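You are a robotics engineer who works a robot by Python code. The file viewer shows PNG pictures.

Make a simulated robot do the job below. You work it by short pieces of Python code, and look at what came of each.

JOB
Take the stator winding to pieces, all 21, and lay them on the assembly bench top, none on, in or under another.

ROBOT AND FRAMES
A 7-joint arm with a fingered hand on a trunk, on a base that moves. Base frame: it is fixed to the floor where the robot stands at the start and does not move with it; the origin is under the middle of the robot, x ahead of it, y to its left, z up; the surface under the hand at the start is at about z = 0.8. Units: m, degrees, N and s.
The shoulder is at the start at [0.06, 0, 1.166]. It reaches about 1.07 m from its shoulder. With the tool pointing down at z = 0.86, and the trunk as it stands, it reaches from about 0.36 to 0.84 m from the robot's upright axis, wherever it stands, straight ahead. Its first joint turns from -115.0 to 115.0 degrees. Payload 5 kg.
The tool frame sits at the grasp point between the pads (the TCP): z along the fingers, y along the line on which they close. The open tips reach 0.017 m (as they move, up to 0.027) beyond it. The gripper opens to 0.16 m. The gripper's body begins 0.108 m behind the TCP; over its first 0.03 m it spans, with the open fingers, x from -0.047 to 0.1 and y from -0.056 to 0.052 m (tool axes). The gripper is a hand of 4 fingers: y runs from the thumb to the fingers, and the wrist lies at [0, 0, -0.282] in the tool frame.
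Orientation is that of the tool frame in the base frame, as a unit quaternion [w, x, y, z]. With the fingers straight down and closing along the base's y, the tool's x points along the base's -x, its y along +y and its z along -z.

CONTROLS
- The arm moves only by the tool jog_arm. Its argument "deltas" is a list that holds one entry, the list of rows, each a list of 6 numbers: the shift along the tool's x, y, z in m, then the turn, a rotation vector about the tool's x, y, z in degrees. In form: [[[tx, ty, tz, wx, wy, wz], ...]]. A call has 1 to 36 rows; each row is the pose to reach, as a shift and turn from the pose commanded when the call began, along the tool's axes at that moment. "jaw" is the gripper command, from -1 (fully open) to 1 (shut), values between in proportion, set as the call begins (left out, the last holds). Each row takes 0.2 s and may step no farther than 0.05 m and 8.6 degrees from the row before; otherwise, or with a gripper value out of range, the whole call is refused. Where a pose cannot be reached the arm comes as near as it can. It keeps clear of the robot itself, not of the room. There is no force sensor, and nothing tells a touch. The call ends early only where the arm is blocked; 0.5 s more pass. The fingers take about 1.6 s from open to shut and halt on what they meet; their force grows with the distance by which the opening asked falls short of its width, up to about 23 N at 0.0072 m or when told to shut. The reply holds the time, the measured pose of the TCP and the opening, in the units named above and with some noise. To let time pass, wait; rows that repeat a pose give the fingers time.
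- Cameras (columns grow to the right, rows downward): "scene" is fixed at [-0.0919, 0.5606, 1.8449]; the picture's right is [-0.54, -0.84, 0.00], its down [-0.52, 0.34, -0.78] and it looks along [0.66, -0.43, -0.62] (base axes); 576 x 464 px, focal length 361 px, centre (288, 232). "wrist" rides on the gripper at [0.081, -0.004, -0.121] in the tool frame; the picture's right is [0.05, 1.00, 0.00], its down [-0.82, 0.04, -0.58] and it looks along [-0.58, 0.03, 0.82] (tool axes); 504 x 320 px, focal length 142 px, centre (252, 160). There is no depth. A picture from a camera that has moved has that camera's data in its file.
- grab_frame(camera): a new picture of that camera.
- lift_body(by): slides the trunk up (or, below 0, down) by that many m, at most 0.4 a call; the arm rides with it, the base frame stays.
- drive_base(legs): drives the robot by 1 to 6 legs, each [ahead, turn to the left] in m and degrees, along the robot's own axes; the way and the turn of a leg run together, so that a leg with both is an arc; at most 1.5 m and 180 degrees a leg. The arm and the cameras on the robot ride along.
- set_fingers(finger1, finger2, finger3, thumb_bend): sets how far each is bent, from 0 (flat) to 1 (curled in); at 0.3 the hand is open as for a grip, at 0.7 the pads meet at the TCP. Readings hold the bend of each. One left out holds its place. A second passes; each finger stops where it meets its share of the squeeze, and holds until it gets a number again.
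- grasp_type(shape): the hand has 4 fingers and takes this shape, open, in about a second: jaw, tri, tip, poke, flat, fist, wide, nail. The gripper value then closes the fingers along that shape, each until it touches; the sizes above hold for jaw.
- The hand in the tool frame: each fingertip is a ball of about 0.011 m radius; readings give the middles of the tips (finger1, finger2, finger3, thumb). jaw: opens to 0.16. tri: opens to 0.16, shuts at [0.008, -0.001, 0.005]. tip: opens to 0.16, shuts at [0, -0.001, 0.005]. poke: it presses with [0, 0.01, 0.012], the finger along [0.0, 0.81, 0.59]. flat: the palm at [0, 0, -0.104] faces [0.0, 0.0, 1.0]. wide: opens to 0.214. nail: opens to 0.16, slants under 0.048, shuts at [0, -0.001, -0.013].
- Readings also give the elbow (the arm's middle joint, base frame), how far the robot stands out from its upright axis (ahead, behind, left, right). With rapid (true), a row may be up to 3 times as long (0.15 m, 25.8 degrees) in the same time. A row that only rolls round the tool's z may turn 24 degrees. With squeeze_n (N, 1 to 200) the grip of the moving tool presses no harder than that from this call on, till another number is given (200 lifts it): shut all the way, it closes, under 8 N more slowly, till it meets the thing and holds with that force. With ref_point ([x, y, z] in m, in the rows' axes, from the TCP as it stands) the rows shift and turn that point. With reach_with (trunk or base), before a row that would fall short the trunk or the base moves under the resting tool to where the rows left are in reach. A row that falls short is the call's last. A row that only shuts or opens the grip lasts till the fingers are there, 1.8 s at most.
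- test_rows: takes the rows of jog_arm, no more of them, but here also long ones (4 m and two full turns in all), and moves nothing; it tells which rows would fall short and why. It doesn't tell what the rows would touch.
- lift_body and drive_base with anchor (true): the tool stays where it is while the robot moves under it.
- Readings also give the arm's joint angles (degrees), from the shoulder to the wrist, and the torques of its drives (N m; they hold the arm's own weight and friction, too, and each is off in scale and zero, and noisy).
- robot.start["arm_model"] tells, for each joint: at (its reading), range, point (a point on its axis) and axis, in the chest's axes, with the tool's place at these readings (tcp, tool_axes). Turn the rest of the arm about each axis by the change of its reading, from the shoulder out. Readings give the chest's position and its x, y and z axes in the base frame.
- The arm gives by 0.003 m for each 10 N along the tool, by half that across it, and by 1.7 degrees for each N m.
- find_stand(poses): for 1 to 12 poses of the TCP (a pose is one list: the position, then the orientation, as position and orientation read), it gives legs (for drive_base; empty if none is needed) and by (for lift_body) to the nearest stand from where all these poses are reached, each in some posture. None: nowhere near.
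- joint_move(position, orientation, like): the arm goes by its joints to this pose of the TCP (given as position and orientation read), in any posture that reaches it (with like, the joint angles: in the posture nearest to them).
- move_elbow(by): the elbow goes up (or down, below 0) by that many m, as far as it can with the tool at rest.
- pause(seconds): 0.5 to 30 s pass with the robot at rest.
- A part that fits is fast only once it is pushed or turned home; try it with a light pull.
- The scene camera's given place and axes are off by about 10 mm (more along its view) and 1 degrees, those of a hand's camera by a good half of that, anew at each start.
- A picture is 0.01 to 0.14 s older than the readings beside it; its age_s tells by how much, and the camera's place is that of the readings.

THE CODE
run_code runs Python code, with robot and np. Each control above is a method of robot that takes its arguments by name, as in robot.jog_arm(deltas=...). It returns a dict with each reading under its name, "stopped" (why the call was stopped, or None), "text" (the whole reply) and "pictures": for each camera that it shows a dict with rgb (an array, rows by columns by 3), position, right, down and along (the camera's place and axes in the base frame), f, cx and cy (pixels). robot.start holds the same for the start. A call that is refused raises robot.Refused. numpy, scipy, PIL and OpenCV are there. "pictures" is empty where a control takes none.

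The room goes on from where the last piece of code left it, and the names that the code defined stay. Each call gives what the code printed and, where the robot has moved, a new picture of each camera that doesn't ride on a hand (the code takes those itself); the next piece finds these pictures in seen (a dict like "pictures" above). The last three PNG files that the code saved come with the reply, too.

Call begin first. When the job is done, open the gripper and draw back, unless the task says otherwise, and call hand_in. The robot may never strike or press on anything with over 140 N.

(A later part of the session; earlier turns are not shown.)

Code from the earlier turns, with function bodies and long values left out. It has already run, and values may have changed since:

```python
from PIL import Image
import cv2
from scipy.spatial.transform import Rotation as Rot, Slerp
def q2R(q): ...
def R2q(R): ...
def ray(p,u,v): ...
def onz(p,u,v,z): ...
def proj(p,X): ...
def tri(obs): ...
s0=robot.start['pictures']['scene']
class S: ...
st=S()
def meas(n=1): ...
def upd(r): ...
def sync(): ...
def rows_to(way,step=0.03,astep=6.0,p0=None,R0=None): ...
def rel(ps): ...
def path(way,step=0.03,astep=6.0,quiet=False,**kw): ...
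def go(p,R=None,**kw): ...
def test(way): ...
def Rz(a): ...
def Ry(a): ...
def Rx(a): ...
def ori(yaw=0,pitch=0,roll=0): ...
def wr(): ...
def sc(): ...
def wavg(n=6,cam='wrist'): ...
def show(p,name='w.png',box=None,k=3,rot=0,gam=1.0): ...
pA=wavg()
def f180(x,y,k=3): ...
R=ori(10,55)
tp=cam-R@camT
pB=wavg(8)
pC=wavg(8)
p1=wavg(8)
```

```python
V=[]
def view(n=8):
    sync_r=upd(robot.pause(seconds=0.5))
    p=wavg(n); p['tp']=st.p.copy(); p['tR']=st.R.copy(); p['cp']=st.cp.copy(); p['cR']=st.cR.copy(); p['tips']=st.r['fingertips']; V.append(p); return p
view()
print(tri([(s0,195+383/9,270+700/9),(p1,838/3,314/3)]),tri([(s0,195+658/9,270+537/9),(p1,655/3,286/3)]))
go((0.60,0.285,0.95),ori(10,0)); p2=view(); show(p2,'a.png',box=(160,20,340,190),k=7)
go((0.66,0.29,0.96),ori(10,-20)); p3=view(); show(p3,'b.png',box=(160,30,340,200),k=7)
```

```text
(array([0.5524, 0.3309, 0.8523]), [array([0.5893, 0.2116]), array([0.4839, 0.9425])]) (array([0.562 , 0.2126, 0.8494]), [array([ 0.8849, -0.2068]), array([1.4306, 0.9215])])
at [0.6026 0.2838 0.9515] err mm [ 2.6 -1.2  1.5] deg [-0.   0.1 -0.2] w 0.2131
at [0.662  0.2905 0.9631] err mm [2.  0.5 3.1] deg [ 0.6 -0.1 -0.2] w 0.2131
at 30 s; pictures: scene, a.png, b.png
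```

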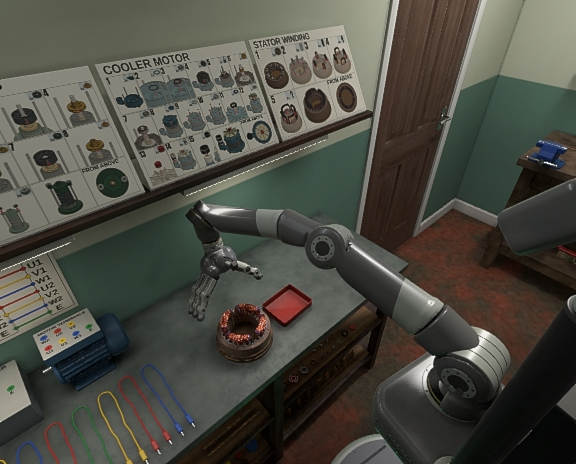

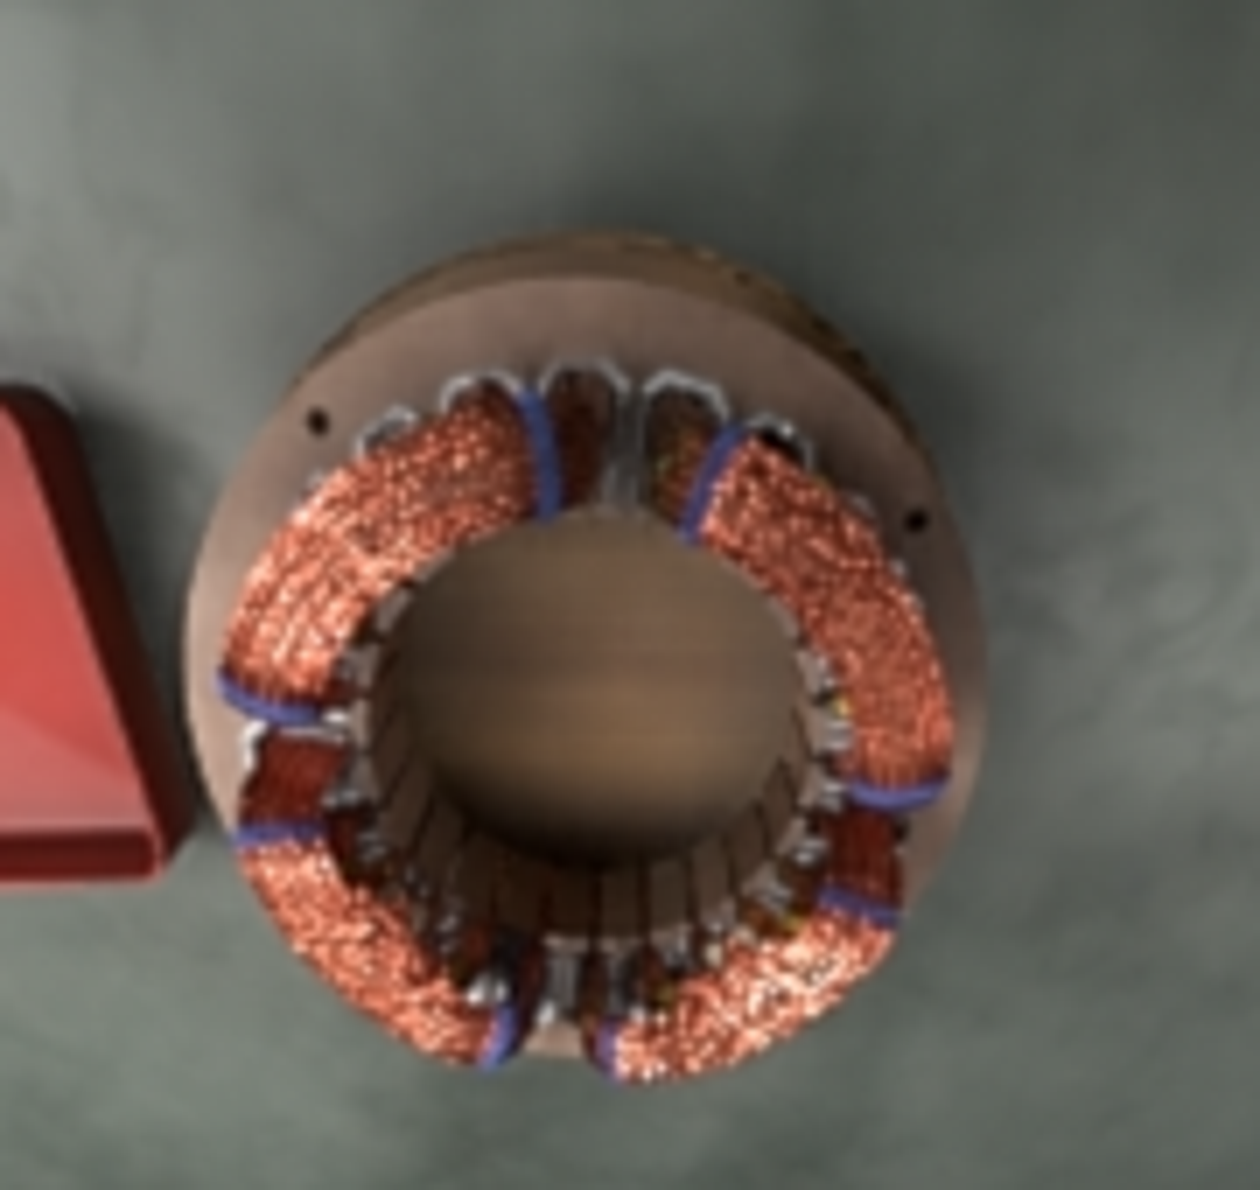

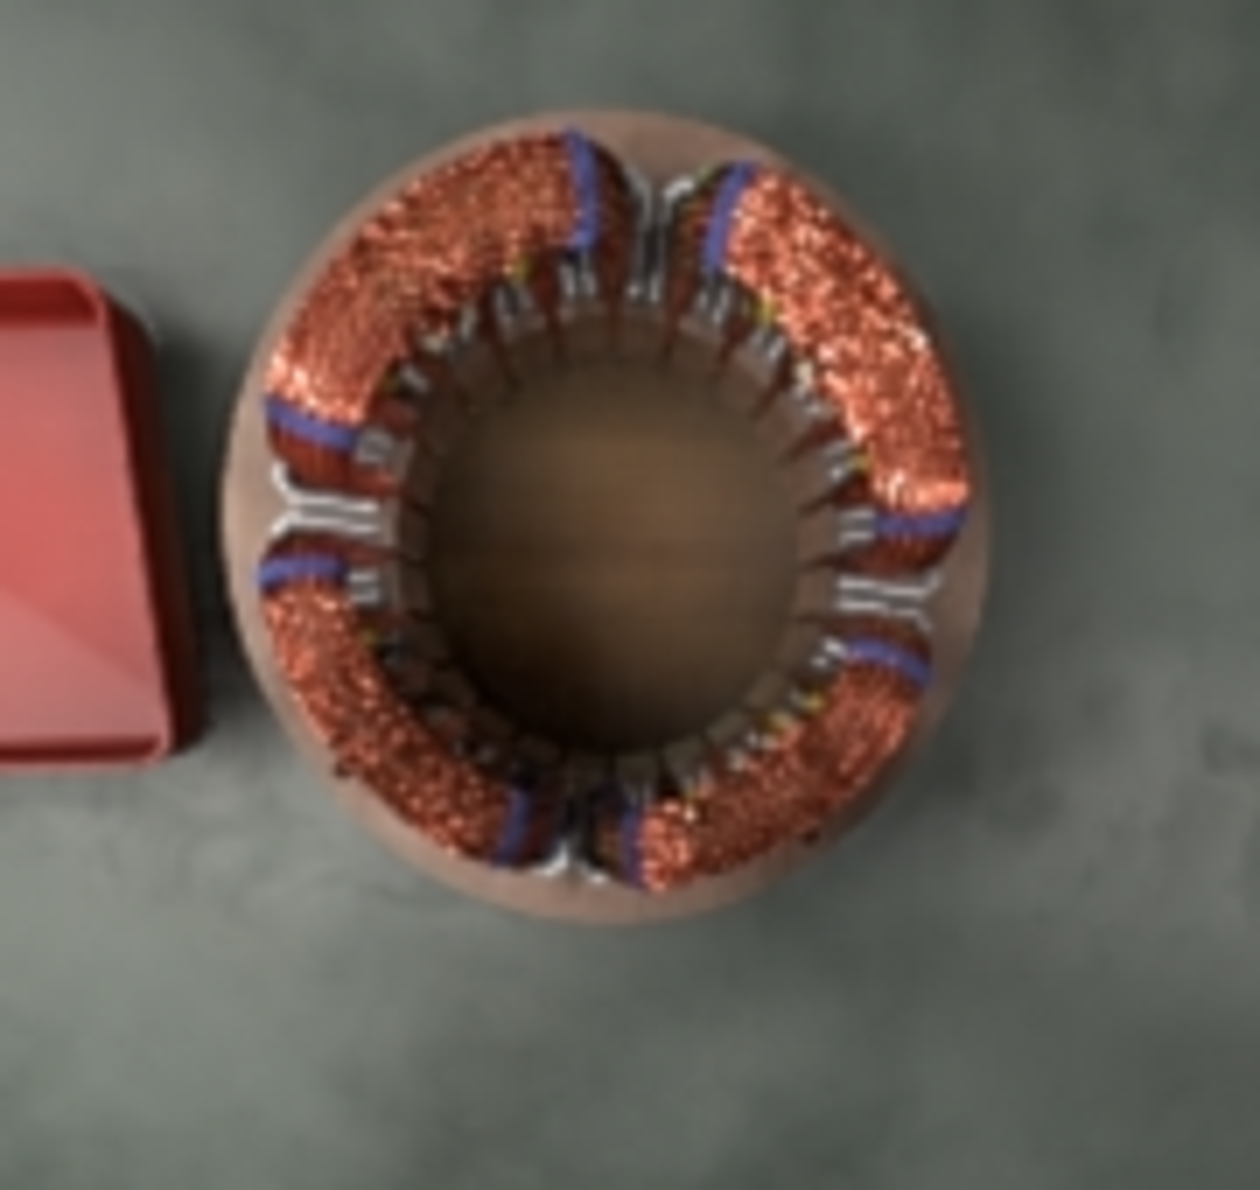

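```python
print('lamp',tri([(s0,325,141),(pA,*f180(640,587))]))
go((0.60,0.285,0.96),ori(10,0))
go((0.53,0.275,0.93),ori(10,25)); p4=view(); show(p4,'a.png',box=(150,20,350,190),k=7,rot=180)
go((0.58,0.28,0.97),ori(10,0))
go((0.59,0.27,0.96),ori(55,0)); p5=view(); show(p5,'b.png',k=3)
go((0.59,0.27,0.96),ori(100,0)); p6=view(); show(p6,'c.png',k=3);print(st.r['text'])
```

```text
lamp (array([ 0.8261, -0.1882,  1.3231]), [array([ 0.7135, -2.1198]), array([ 2.5356, -3.64  ])])
at [0.6027 0.2852 0.9618] err mm [2.7 0.2 1.8] deg [ 0.  -0.1 -0.4] w 0.2131
at [0.533  0.2752 0.9303] err mm [3.  0.2 0.3] deg [ 0.2  0.1 -0.2] w 0.2131
at [0.582  0.2788 0.9738] err mm [ 2.  -1.2  3.8] deg [ 0.1 -0.3 -0.1] w 0.2131
at [0.5926 0.2707 0.9616] err mm [2.6 0.7 1.6] deg [ 0.2  0.1 -0.2] w 0.2131
at [0.5924 0.2696 0.9614] err mm [ 2.4 -0.4  1.4] deg [ 0.2 -0.1 -0.3] w 0.2131
time: 40.0
position: [0.5923, 0.2697, 0.9612]
orientation: [-0.001, 0.764, -0.645, -0.001]
width: 0.2131
shape: wide
bend: [0.08, 0.08, 0.08, 0.0]
fingertips: [[0.031, 0.1198, -0.0119], [-0.0002, 0.1193, -0.0118], [-0.0299, 0.1188, -0.0123], [-0.0003, -0.1196, -0.0154]]
joint angles: [9.4, 49.5, 54.1, 91.6, -64.4, 73.1, -153.3]
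joint torques: [0.55, -21.49, 8.21, -6.5, 0.03, 0.04, 0.1]
elbow: [0.3684, -0.0241, 1.3991]
trunk travel left (down, up): [-0.775, 0.215]
robot x, y, heading: [0.002, 0.0008, 0.0]
stands out: [0.728, 0.302, 0.345, 0.345]
chest position: [0.0011, 0.0005, 1.1668]
chest axes: [[1.0, 0.0, -0.0001], [0.0, 1.0, -0.0001], [0.0001, 0.0001, 1.0]]
at 40 s; pictures: scene, a.png, b.png, c.png
```

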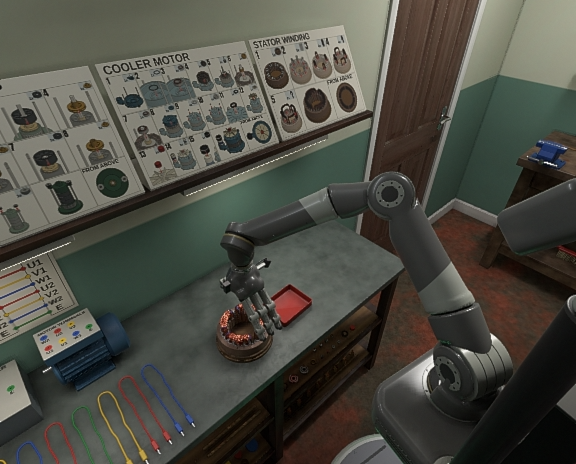

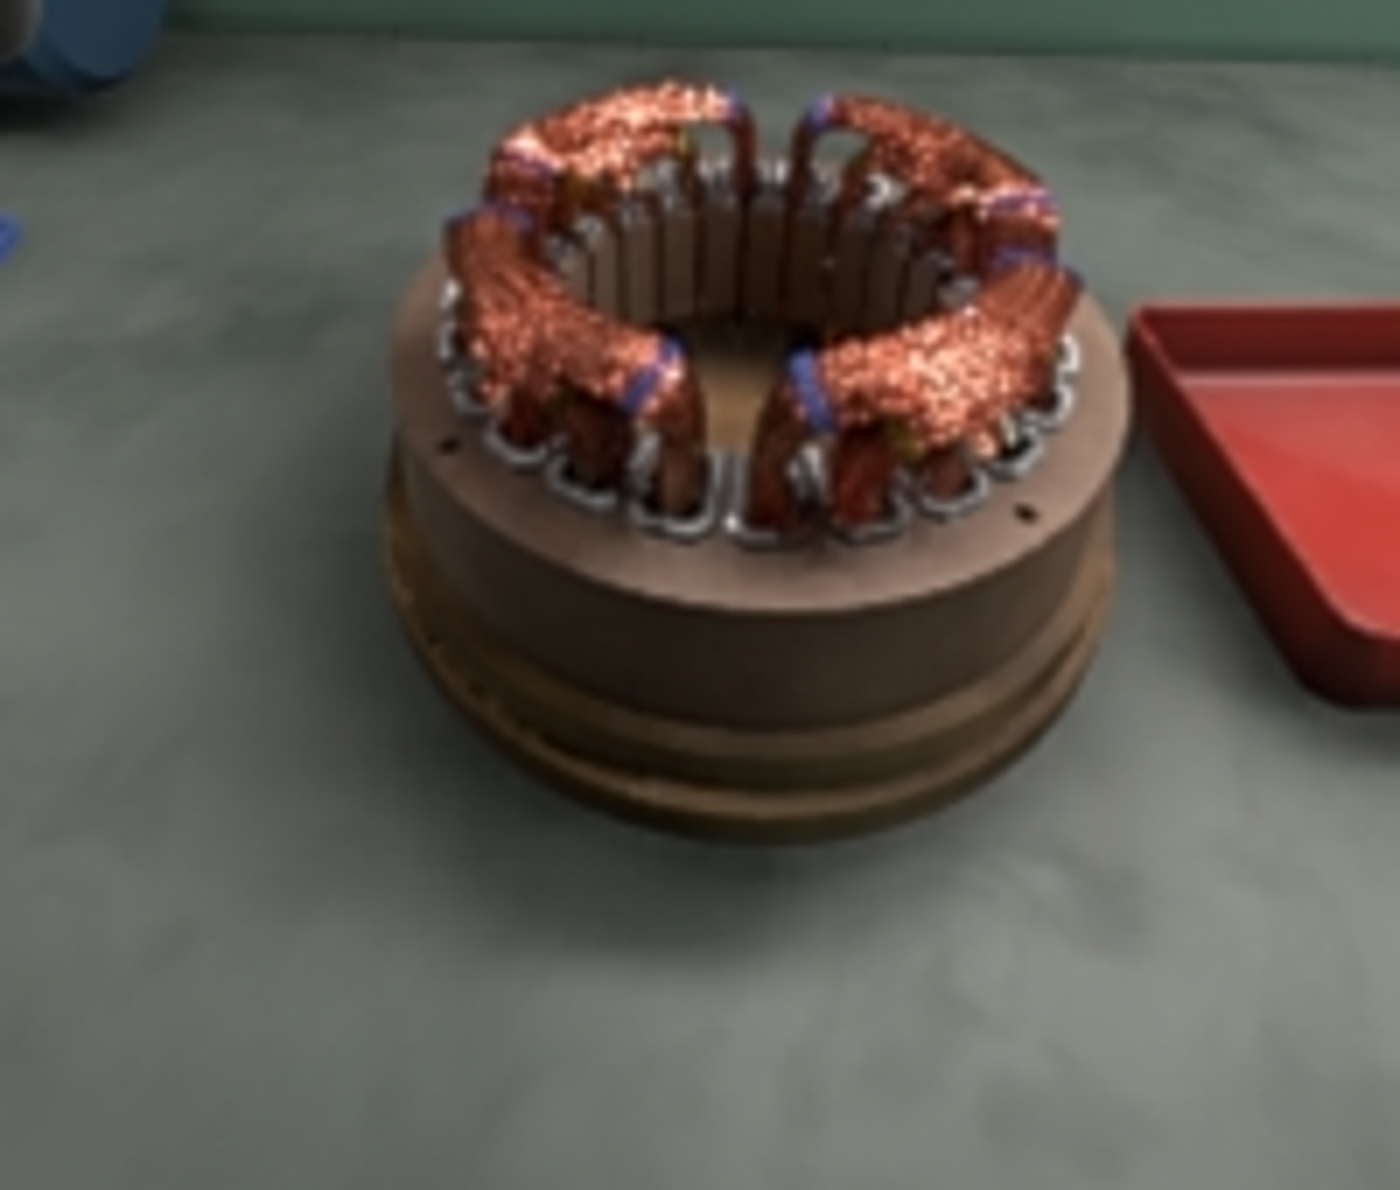

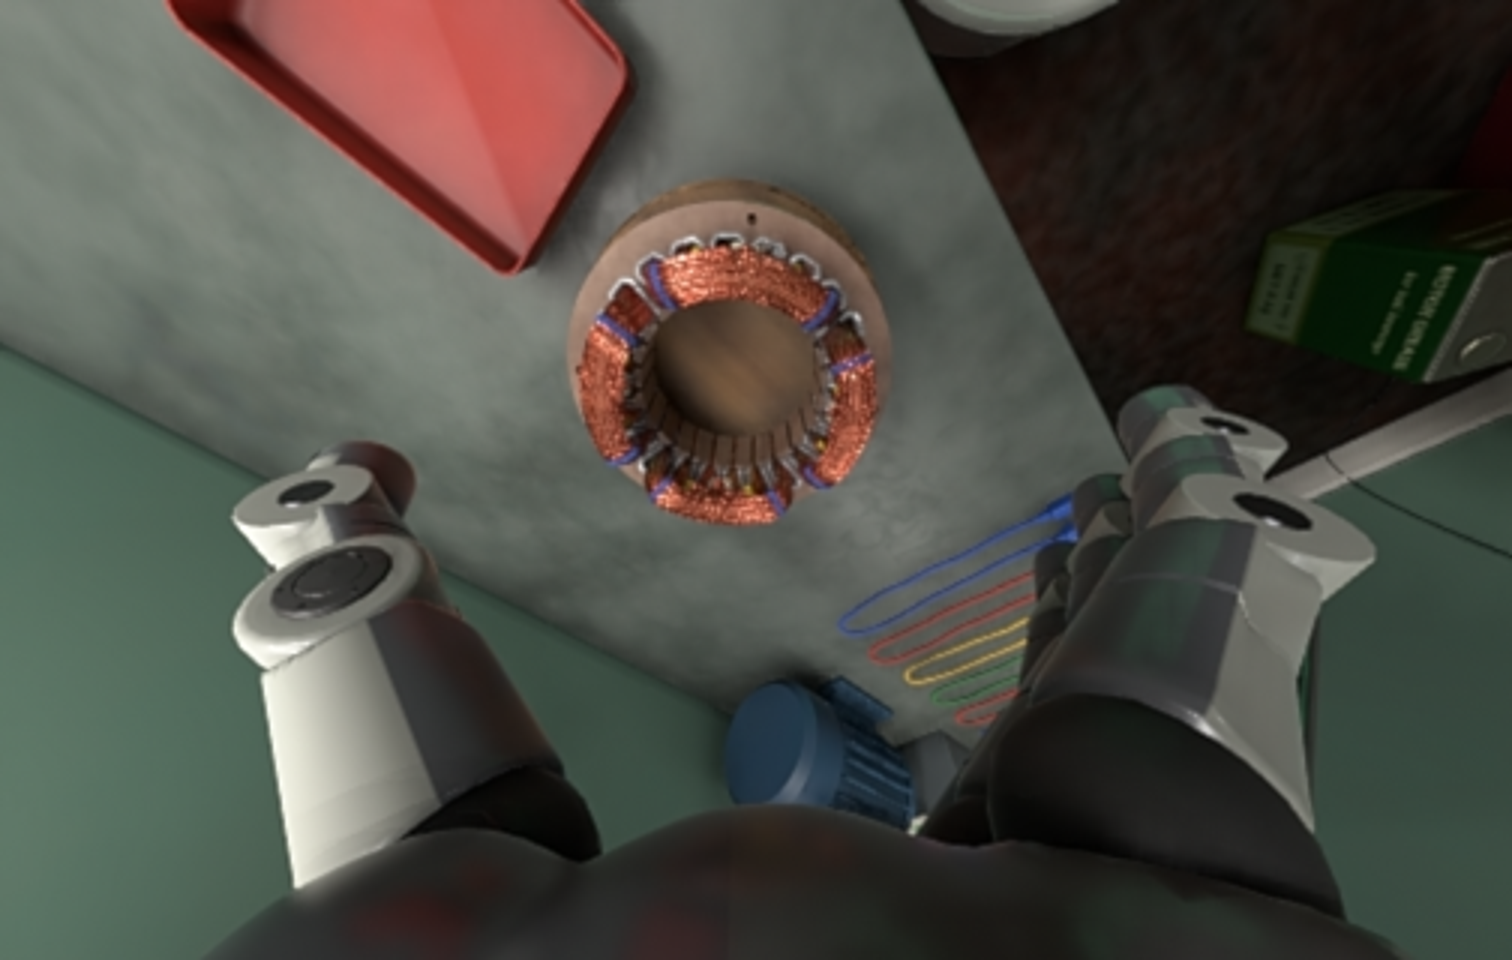

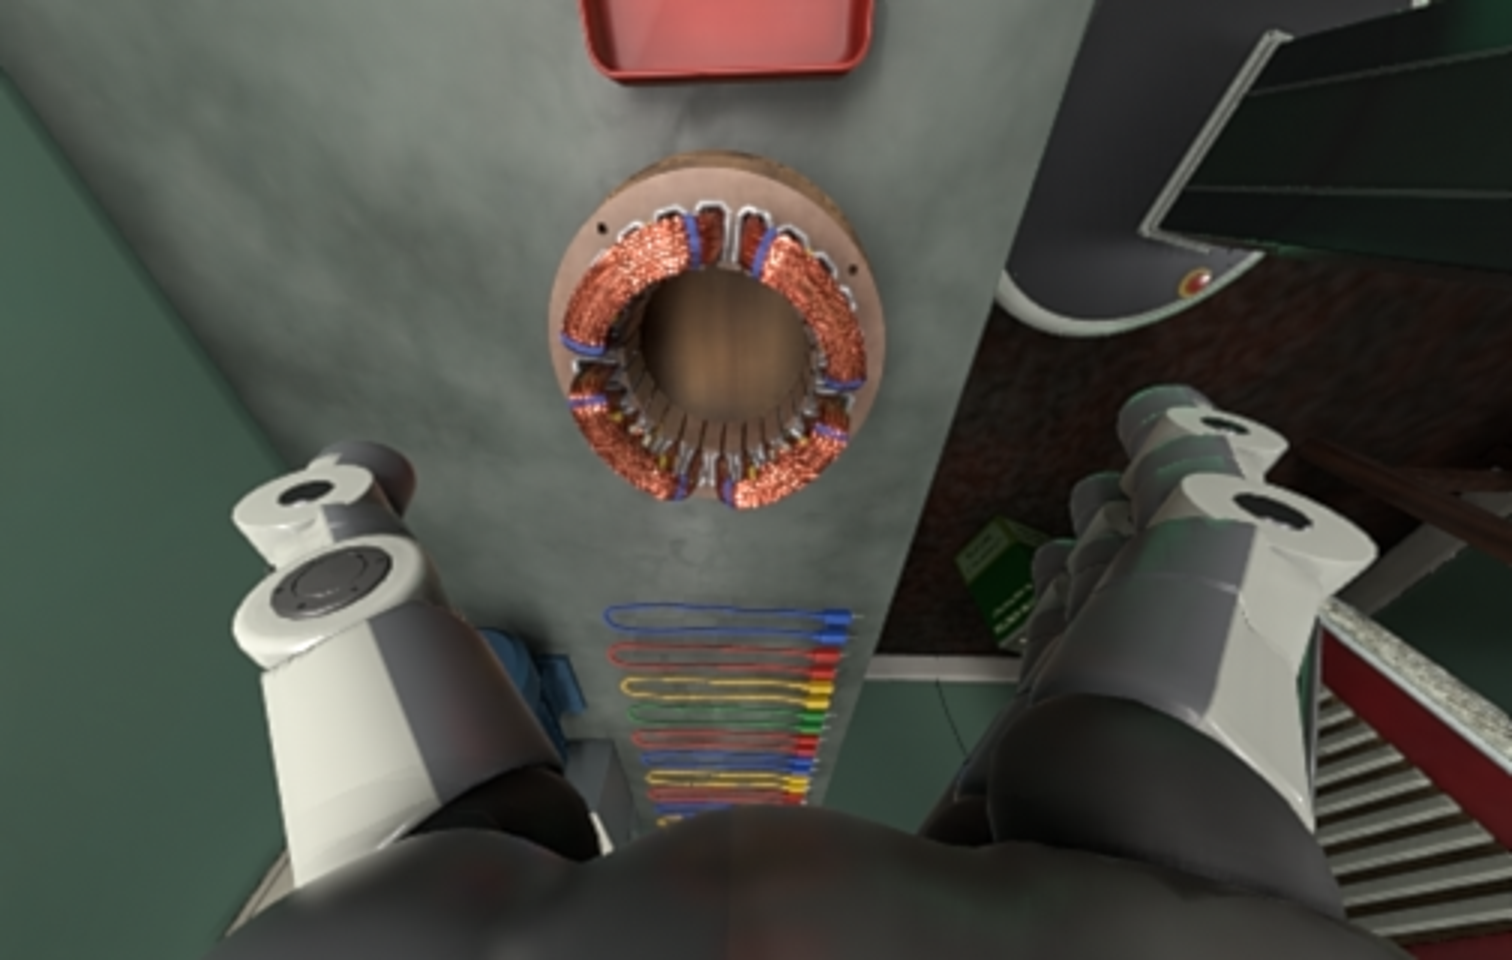

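```python
def mosaic(ps,box,k,name,cols=3,rot=0):
    ims=[]
    for p in ps:
        im=Image.fromarray(p['rgb']).crop(box); im=im.resize((int(im.width*k),int(im.height*k)),Image.BICUBIC)
        ims.append(im.rotate(rot) if rot else im)
    w,h=ims[0].size; M=Image.new('RGB',(w*min(cols,len(ims)),h*((len(ims)+cols-1)//cols)))
    for i,im in enumerate(ims): M.paste(im,((i%cols)*w,(i//cols)*h))
    M.save(name)
for yaw in (-35,-80,-125,-170):
    go((0.59,0.27,0.945),ori(yaw,0),astep=8); view(); print(st.r['joint angles'])
mosaic(V[-4:],(170,30,320,190),5,'a.png',2)
```

```text
at [0.5927 0.2705 0.9464] err mm [2.7 0.5 1.4] deg [-0.1 -0.2 -0.7] w 0.2131
[-2.7, 42.7, 34.4, 91.8, -45.6, 63.6, -25.1]
at [0.5932 0.2701 0.9462] err mm [3.2 0.1 1.2] deg [ 0.  -0.3 -0.5] w 0.2131
[-8.8, 40.2, 25.4, 91.9, -37.1, 61.1, 15.3]
at [0.5918 0.2695 0.9463] err mm [ 1.8 -0.5  1.3] deg [ 0.1 -0.2 -0.6] w 0.2131
[-14.3, 38.6, 17.2, 92.3, -29.7, 59.5, 56.1]
at [0.5915 0.2695 0.9468] err mm [ 1.5 -0.5  1.8] deg [ 0.  -0.2 -0.5] w 0.2131
[-22.1, 37.8, 6.6, 92.0, -21.1, 58.9, 95.2]
at 50 s; pictures: scene, a.png
```

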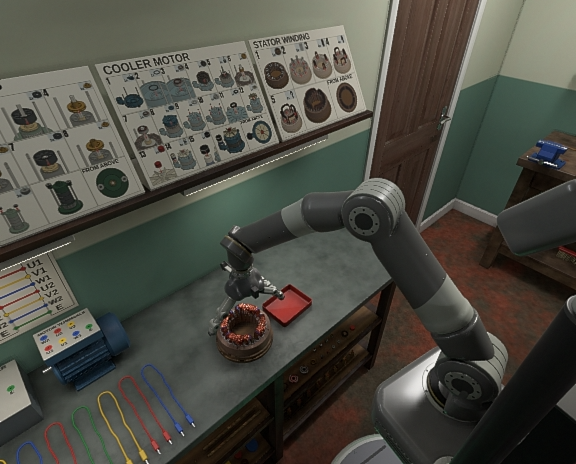

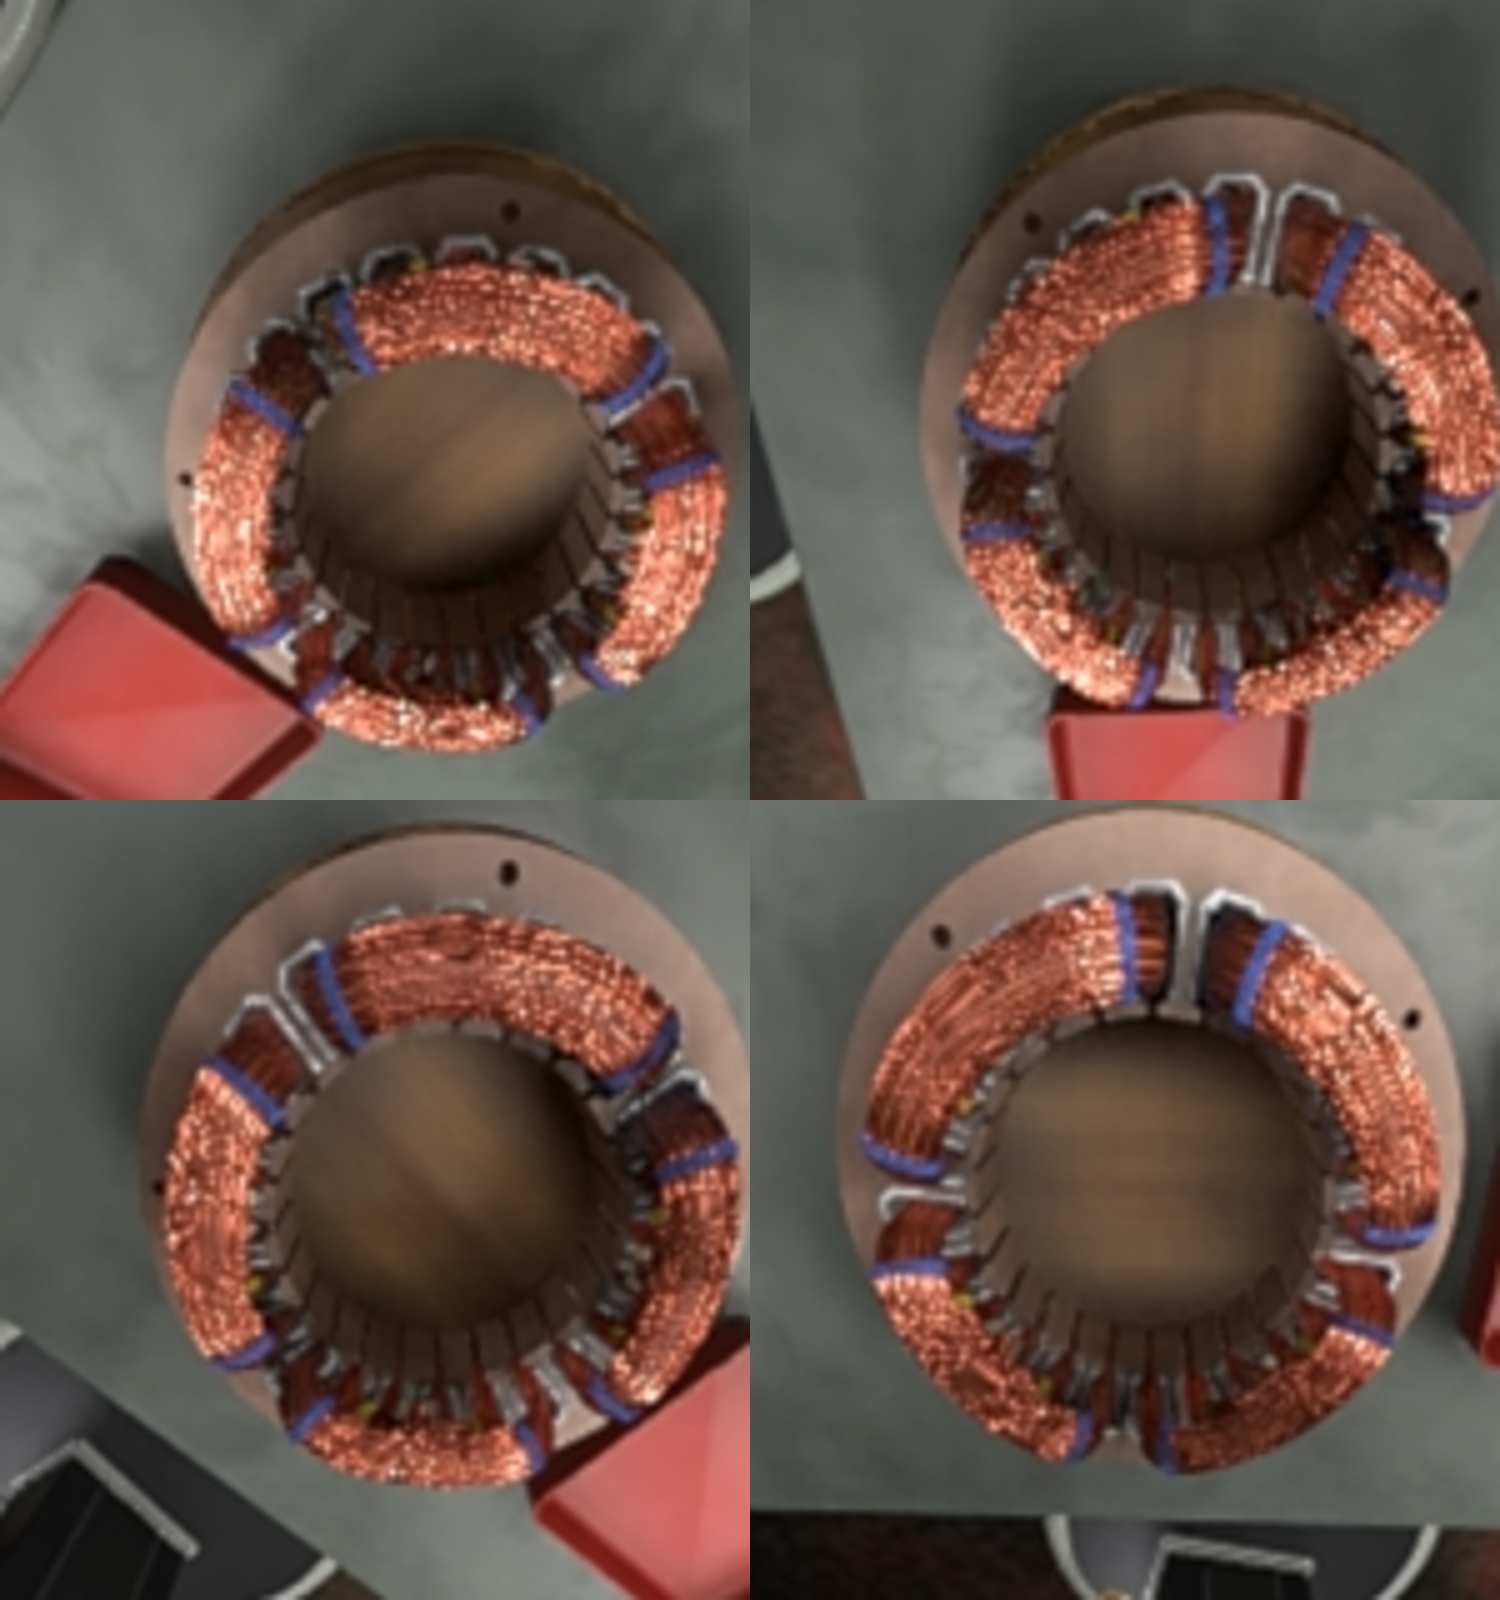

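```python
from scipy.optimize import least_squares
from scipy.ndimage import map_coordinates, gaussian_filter
def gray(p): return p['rgb'].astype(float).mean(2)
def dot(p,u,v,rad=2.5):
    g=gray(p); 
    for it in range(3):
        yy,xx=np.mgrid[int(v)-4:int(v)+5,int(u)-4:int(u)+5]; a=g[yy,xx]
        m=np.hypot(xx+.5-u,yy+.5-v)<rad
        bg=np.percentile(a[m],75); w=np.clip(bg-a-0.15*(bg-a[m].min()),0,None)*m
        u,v=((xx+.5)*w).sum()/w.sum(),((yy+.5)*w).sum()/w.sum()
    return u,v
D=[(0,'A',838/3,314/3),(0,'B',655/3,286/3),(1,'B',160+318/7,20+422/7),(1,'A',160+917/7,20+520/7),
(3,'A',350-450/7,190-443/7),(3,'B',350-1027/7,190-513/7),(4,'B',751/3,218/3),(5,'B',853/3,270/3),(5,'C',602/3,229/3),
(6,'A',170+511/5,30+211/5),(6,'B',170+185/5,30+480/5),(7,'A',170+282/5,30+222/5),(7,'D',170+722/5,30+297/5),
(8,'D',170+509/5,30+73/5),(9,'D',170+191/5,30+137/5),(9,'C',170+662/5,30+219/5)]
D=[(i,n,*dot(V[i],u,v)) for i,n,u,v in D]
def corr(p,c):
    q=dict(p); M=np.stack([p['right'],p['down'],p['along']],1); U,_,Wt=np.linalg.svd(M); M=U@Wt
    M2=M@Rot.from_rotvec(c[3:6]).as_matrix(); q['position']=p['position']+M@c[:3]
    q['right'],q['down'],q['along']=M2.T; q['f']=p['f']*(1+c[6]); return q
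def dotpos(x,n): 
    a=x[4]+np.pi/2*'ABCD'.index(n); return np.array([x[0]+x[3]*np.cos(a),x[1]+x[3]*np.sin(a),x[2]])
def res(x):
    c=x[5:12]; o=[]
    for i,n,u,v in D: o+=list((proj(corr(V[i],c),dotpos(x,n))-[u,v])/0.3)
    return np.r_[o,c[:3]/0.005,c[3:6]/0.01,c[6]/0.002]
x0=np.r_[0.615,0.277,0.85,0.083,np.radians(140),np.zeros(7)]
s=least_squares(res,x0); print(s.x,np.degrees(s.x[4]),(s.fun*0.3).round(1)); xs=s.x
print(np.sqrt(np.diag(np.linalg.inv(s.jac.T@s.jac))))
```

```text
[ 0.6104  0.2758  0.8624  0.083   2.4367 -0.0006  0.0014 -0.0041  0.004   0.0075 -0.0011 -0.0006] 139.61511979897145 [ 0.5 -0.1 -0.   0.  -0.4 -0.4 -0.  -0.6  0.4  0.1  0.1 -0.   0.2  0.4 -0.4  0.1 -0.2  0.1 -0.6 -0.1 -0.  -0.2  0.4  0.5  0.3  0.3  0.5  0.3 -0.2 -0.2 -0.5
 -0.2 -0.   0.1 -0.2  0.1  0.2 -0.  -0.1]
[0.0002 0.0002 0.0011 0.0009 0.007  0.0011 0.0016 0.0029 0.0044 0.005  0.006  0.002 ]
at 50 s; pictures: none, as the robot has not moved
```

```python
def samp(img,uv): return map_coordinates(img,[uv[...,1]-.5,uv[...,0]-.5],order=1,mode='nearest')
def circ(c,r,z,a): a=np.radians(a); return np.stack([c[0]+r*np.cos(a),c[1]+r*np.sin(a),z+0*a+0*r],-1)
cal=xs[5:12]
E=[]
for i,p in enumerate(V[:10]):
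    q=corr(p,cal); g=gaussian_filter(p['rgb'][...,0].astype(float),0.5)
    ca=np.degrees(np.arctan2(*(q['position'][:2]-xs[:2])[::-1]))
    for a in np.arange(ca-100,ca+101,10):
        rr=np.arange(0.087,0.097,0.0002); uv=proj(q,circ(xs,rr,xs[2],a+0*rr)); v=samp(g,uv); d=np.gradient(gaussian_filter(v,3))
        j=np.argmin(d)
        if 3<j<len(rr)-4 and d[j]<-0.8: E.append((i,a,rr[j],*uv[j]))
E=np.array(E); print(len(E),np.median(E[:,2]))
def res2(x):
    c=x[5:12]; o=[]
    Q=[]
    for i,p in enumerate(V[:10]):
        q=corr(corr(p,c),np.r_[x[13+6*i:19+6*i],0]); Q.append(q)
    for i,n,u,v in D: o+=list((proj(Q[i],dotpos(x,n))-[u,v])/0.25)
    for i,a,r,u,v in E:
        X=onz(Q[int(i)],u,v,x[2]); o.append((np.hypot(*(X[:2]-x[:2]))-x[12])/0.0006)
    pv=x[13:].reshape(-1,6)/np.r_[[0.0004]*3,[0.0015]*3]
    return np.r_[o,c[:3]/0.004,c[3:6]/0.008,c[6]/0.001,pv.ravel()]
s=least_squares(res2,np.r_[xs,0.092,np.zeros(60)],loss='soft_l1',x_scale=0.001); print(s.x[:13],np.degrees(s.x[4]),s.cost)
print(np.sqrt(np.diag(np.linalg.inv(s.jac.T@s.jac)))[:13]); xs2=s.x; cal=s.x[5:12].copy()
```

```text
189 0.08920000000000006
[ 0.61    0.2758  0.8621  0.0821  2.4338 -0.0012  0.0001 -0.0021  0.0004  0.009   0.0026  0.      0.0884] 139.44445254661633 58.916212180781024
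[0.0003 0.0003 0.0013 0.0008 0.0074 0.0012 0.0016 0.0028 0.004  0.0059 0.0054 0.001  0.0009]
at 50 s; pictures: none, as the robot has not moved
```

```python
go((0.59,0.27,0.96),ori(10,0),astep=8)
for P_,R_ in [((0.60,0.18,0.945),ori(10,0)),((0.60,0.37,0.945),ori(10,0)),((0.50,0.26,0.945),ori(10,0)),((0.66,0.28,0.945),ori(10,0)),((0.58,0.22,0.99),ori(10,0,25)),((0.58,0.33,0.99),ori(10,0,-25)),((0.55,0.26,0.96),ori(10,40))]:
    go(P_,R_,quiet=True); view()
def CP(p): return corr(p,cal)
def overlay(p,pts,name,box=None,k=5,col=(0,255,0)):
    q=CP(p); im=Image.fromarray(p['rgb']); box=box or (0,0,504,320); im=np.array(im.crop(box).resize(((box[2]-box[0])*k,(box[3]-box[1])*k),Image.BICUBIC))
    for X in pts:
        uv=(proj(q,np.atleast_2d(X))-box[:2])*k
        for u,v in uv: cv2.circle(im,(int(u),int(v)),1,col,-1)
    if name: Image.fromarray(im).save(name)
    return im
aa=np.arange(0,360,3.)
ims=[overlay(p,[circ(xs2,xs2[12],xs2[2],aa)]+[dotpos(xs2,n) for n in 'ABCD'],None,(120,0,380,220),2) for p in V[10:]]
ims.append(ims[0]*0)
Image.fromarray(np.vstack([np.hstack(ims[:4]),np.hstack(ims[4:])])).save('a.png')
```

```text
at [0.5922 0.2688 0.9597] err mm [ 2.2 -1.2 -0.3] deg [ 0.2 -0.4  4.1] w 0.2131
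at 68 s; pictures: scene
```

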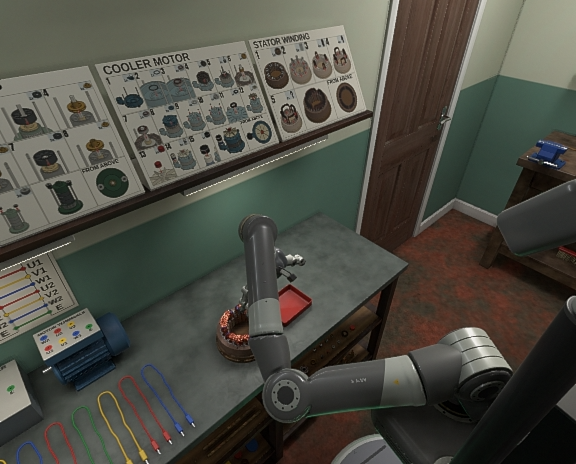

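```python
print(st.r['text']); print(st.cp,st.cR)
for p in V[10:]: print(p['tp'],p['cp'],np.degrees(Rot.from_matrix(p['tR']@p['cR'].T).as_rotvec()).round(1))
Image.open('a.png').resize((1560,660)).save('b.png')
```

```text
time: 68.4
position: [0.5908, 0.1584, 0.9915]
orientation: [0.018, -0.121, 0.985, -0.121]
width: 0.2131
shape: wide
bend: [0.08, 0.08, 0.08, 0.0]
fingertips: [[0.031, 0.1198, -0.0119], [-0.0002, 0.1193, -0.0118], [-0.0299, 0.1188, -0.0123], [-0.0003, -0.1196, -0.0154]]
joint angles: [-67.0, 105.1, -117.8, 98.7, 36.3, 141.2, 171.8]
joint torques: [0.95, -20.56, -8.98, 3.18, -0.27, -0.47, 0.06]
elbow: [0.2407, 0.3325, 1.0823]
trunk travel left (down, up): [-0.775, 0.215]
robot x, y, heading: [0.002, 0.0008, 0.0]
stands out: [0.636, 0.302, 0.418, 0.345]
chest position: [-0.0008, 0.0013, 1.1662]
chest axes: [[1.0, 0.0, -0.0001], [0.0, 1.0, -0.0002], [0.0001, 0.0002, 1.0]]
[0.55 0.26 0.96] [[-0.7544 -0.1736  0.633 ]
 [-0.133   0.9848  0.1116]
 [-0.6428 -0.     -0.766 ]]
[0.6084 0.1788 0.9458] [0.6   0.18  0.945] [-0.   0.   4.3]
[0.6064 0.2213 0.9443] [0.6   0.37  0.945] [-0.   0.   4.3]
[0.515  0.1063 0.9452] [0.5   0.26  0.945] [-0.   0.   4.3]
[0.6744 0.1378 0.9477] [0.66  0.28  0.945] [-0.   0.   4.3]
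[0.595  0.0723 0.9897] [0.58 0.22 0.99] [ 0.3 -0.1  4.2]
[0.5908 0.1585 0.9914] [0.58 0.33 0.99] [10.8  1.9  4.1]
[0.5908 0.1584 0.9915] [0.55 0.26 0.96] [-21.4  35.8  -1.1]
at 68 s; pictures: b.png
```

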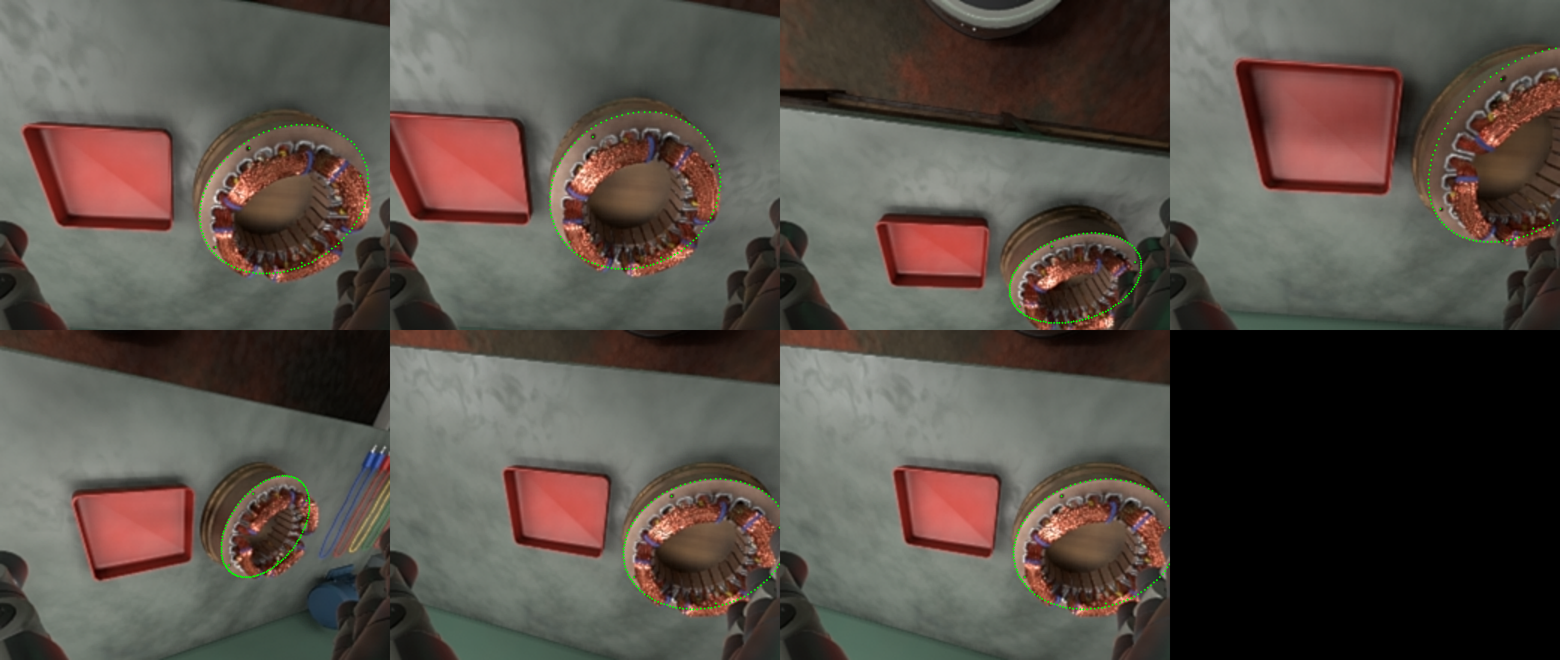

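```python
class Short(Exception): pass
def path(way,step=0.03,astep=6.0,quiet=False,tol=0.008,**kw):
    ps=rows_to(way,step,astep)
    while ps:
        ch,ps=ps[:36],ps[36:]
        r=upd(robot.jog_arm(deltas=[rel(ch)],**kw))
        st.cp,st.cR=ch[-1]
        e=st.p-st.cp; ea=np.degrees(Rot.from_matrix(st.R@st.cR.T).as_rotvec())
        if r['stopped'] or 'short' in r['text'] or np.linalg.norm(e)>tol or np.linalg.norm(ea)>2.5:
            print('STOPPED',r['stopped'],e,ea); print(r['text']); sync(); raise Short()
    if not quiet: print('at',st.p,'err mm',(e*1000).round(1),'deg',ea.round(1),'w',r['width'])
    return r
sync()
go((0.55,0.14,1.02),ori(20,0))
path([((0.55,0.14,1.02),ori(100,0)),((0.55,0.14,1.02),ori(180,0)),((0.55,0.14,1.02),ori(270,0))],astep=8)
print(st.r['text'])
```

```text
at [0.5483 0.1397 1.0209] err mm [-1.7 -0.3  0.9] deg [-0.2 -0.2  0. ] w 0.2131
at [0.548  0.1402 1.0209] err mm [-2.   0.2  0.9] deg [-0.2  0.   0.5] w 0.2131
time: 77.7
position: [0.548, 0.1402, 1.0209]
orientation: [0.001, 0.704, 0.71, -0.001]
width: 0.2131
shape: wide
bend: [0.08, 0.08, 0.08, 0.0]
fingertips: [[0.031, 0.1198, -0.0119], [-0.0002, 0.1193, -0.0118], [-0.0299, 0.1188, -0.0123], [-0.0003, -0.1196, -0.0154]]
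joint angles: [-63.4, 34.5, -61.0, 107.2, 15.4, 70.0, -31.8]
joint torques: [0.04, -16.13, -4.64, -6.57, 0.05, -0.13, 0.1]
elbow: [0.1979, 0.1958, 1.4738]
joints allow a turn about the tool's z of: [280.0, -170.0]
trunk travel left (down, up): [-0.775, 0.215]
robot x, y, heading: [0.002, 0.0008, 0.0]
stands out: [0.681, 0.302, 0.345, 0.345]
chest position: [-0.0009, 0.0012, 1.1667]
chest axes: [[1.0, 0.0, 0.0], [0.0, 1.0, -0.0001], [0.0, 0.0001, 1.0]]
at 78 s; pictures: scene
```

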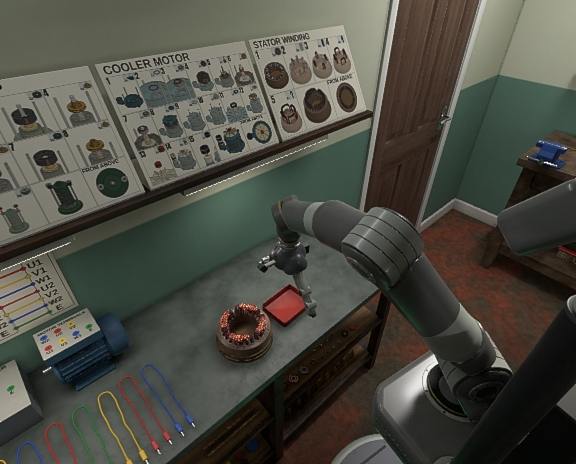

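```python
go((0.55,0.14,1.02),ori(10,0),astep=8); print(st.r['joint angles'])
for i,ns in [(10,'BC'),(11,'BA'),(12,'B'),(13,'BC'),(14,'B'),(15,'B')]:
    for n in ns:
        uv=proj(CP(V[i]),dotpos(xs2,n)); d=dot(V[i],*uv); print(i,n,np.array(d)-uv); D.append((i,n,*d))
def rimpts(idx):
    E=[]
    for i in idx:
        p=V[i]; q=CP(p); g=gaussian_filter(p['rgb'][...,0].astype(float),0.5)
        ca=np.degrees(np.arctan2(*(q['position'][:2]-xs2[:2])[::-1]))
        for a in np.arange(ca-70,ca+71,10):
            rr=np.arange(0.083,0.094,0.0002); uv=proj(q,circ(xs2,rr,xs2[2],a+0*rr)); v=samp(g,uv); d=np.gradient(gaussian_filter(v,3))
            j=np.argmin(d)
            if 3<j<len(rr)-4 and d[j]<-0.6: E.append((i,a,rr[j],*uv[j]))
    return np.array(E)
NV=16; E=rimpts(range(NV))
def res2(x):
    c=x[5:12]; o=[]
    Q=[corr(corr(p,c),np.r_[x[13+6*i:19+6*i],0]) for i,p in enumerate(V[:NV])]
    for i,n,u,v in D: o+=list((proj(Q[i],dotpos(x,n))-[u,v])/0.25)
    for i,a,r,u,v in E:
        X=onz(Q[int(i)],u,v,x[2]); o.append((np.hypot(*(X[:2]-x[:2]))-x[12])/0.0006)
    pv=x[13:].reshape(-1,6)/np.r_[[0.0004]*3,[0.0015]*3]
    return np.r_[o,c[:3]/0.004,c[3:6]/0.008,c[6]/0.001,pv.ravel()]
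s=least_squares(res2,np.r_[xs2[:13],np.zeros(6*NV)],loss='soft_l1',x_scale=0.001); print(s.x[:13],np.degrees(s.x[4]),s.cost)
print(np.sqrt(np.diag(np.linalg.inv(s.jac.T@s.jac)))[:13]); xs2=s.x; cal=s.x[5:12].copy()
def hold(n=1,**kw): 
    r=upd(robot.jog_arm(deltas=[[[0,0,0,0,0,0]]*n],**kw)); return r
H=[]
for shp in('tip','nail'):
    upd(robot.grasp_type(shape=shp)); print(shp,st.r['width'],st.r['fingertips'])
    for j in (0.4,0.6,0.75,0.9,1.0):
        hold(jaw=j); print(j,st.r['width'],st.r['bend'],st.r['fingertips'])
        if j in(0.6,0.9): H.append(wavg(4))
mosaic(H,(120,60,380,280),3,'a.png',2)
```

```text
at [0.5489 0.1383 1.0206] err mm [-1.1 -1.7  0.6] deg [-0.1 -0.1 -0. ] w 0.2131
[-45.0, 24.3, -35.3, 107.4, 0.1, 62.6, -115.0]
10 B [-0.8235  0.3559]
10 C [ 1.3355 -0.5051]
11 B [ 0.2384 -0.1872]
11 A [ 0.5774 -0.4256]
12 B [0.3582 0.8543]
13 B [ 1.2973 -0.1342]
13 C [0.8557 0.2144]
14 B [0.4979 0.202 ]
15 B [0.26   0.0933]
[ 0.6099  0.2758  0.8621  0.0818  2.4351 -0.0007 -0.0006 -0.0013 -0.002   0.0077  0.0002  0.      0.088 ] 139.5209016729197 67.15784199934717
[0.0002 0.0002 0.001  0.0002 0.0027 0.0008 0.0011 0.001  0.0035 0.0032 0.0024 0.001  0.0002]
tip 0.1602 [[0.0298, 0.1229, -0.0152], [0.0, 0.0904, 0.0057], [-0.03, 0.1231, -0.014], [0.0002, -0.0954, 0.0031]]
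0.4 0.0455 [0.03, 0.61, 0.03, 0.58] [[0.0304, 0.1218, -0.0123], [-0.0005, 0.0292, 0.0047], [-0.0299, 0.1227, -0.0119], [0.0004, -0.0348, 0.0031]]
0.6 0.0319 [0.02, 0.63, 0.03, 0.62] [[0.0303, 0.1245, -0.0141], [0.0002, 0.0248, 0.0064], [-0.0299, 0.1227, -0.0119], [0.0002, -0.0279, 0.0045]]
0.75 0.0202 [0.04, 0.66, 0.02, 0.65] [[0.0299, 0.1198, -0.0116], [0.0004, 0.0201, 0.0062], [-0.0299, 0.1246, -0.0136], [0.0, -0.0235, 0.0038]]
0.9 0.0069 [0.02, 0.7, 0.03, 0.68] [[0.0303, 0.1239, -0.0143], [0.0004, 0.01, 0.0049], [-0.0294, 0.1237, -0.0142], [-0.0002, -0.0136, 0.0032]]
1.0 0.0 [0.07, 0.71, 0.06, 0.7] [[0.03, 0.1184, -0.0096], [-0.0005, 0.0075, 0.0057], [-0.0302, 0.1201, -0.01], [-0.0005, -0.0091, 0.0038]]
nail 0.159 [[0.0304, 0.1207, -0.0108], [-0.0002, 0.088, 0.007], [-0.0297, 0.1244, -0.0146], [-0.0004, -0.0862, 0.0068]]
0.4 0.0469 [0.01, 0.63, 0.01, 0.5] [[0.0302, 0.1234, -0.0147], [-0.0007, 0.0328, -0.0125], [-0.0301, 0.1255, -0.0149], [0.0004, -0.0361, -0.0119]]
0.6 0.0304 [0.03, 0.67, 0.03, 0.52] [[0.0299, 0.1221, -0.0122], [-0.0003, 0.0261, -0.0119], [-0.0301, 0.1229, -0.0123], [-0.0005, -0.0292, -0.0144]]
0.75 0.0187 [0.08, 0.71, 0.04, 0.55] [[0.0297, 0.1152, -0.0068], [-0.0003, 0.0196, -0.0115], [-0.0301, 0.121, -0.0107], [-0.0005, -0.0233, -0.0145]]
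0.9 0.0072 [0.03, 0.73, 0.03, 0.59] [[0.0298, 0.1221, -0.0119], [0.0003, 0.0138, -0.0123], [-0.0302, 0.1222, -0.0119], [-0.0003, -0.0172, -0.0141]]
1.0 0.0 [0.05, 0.75, 0.05, 0.85] [[0.03, 0.1194, -0.0106], [-0.0002, 0.0066, -0.0124], [-0.03, 0.1203, -0.0103], [-0.0008, -0.0113, -0.0139]]
at 97 s; pictures: scene, a.png
```

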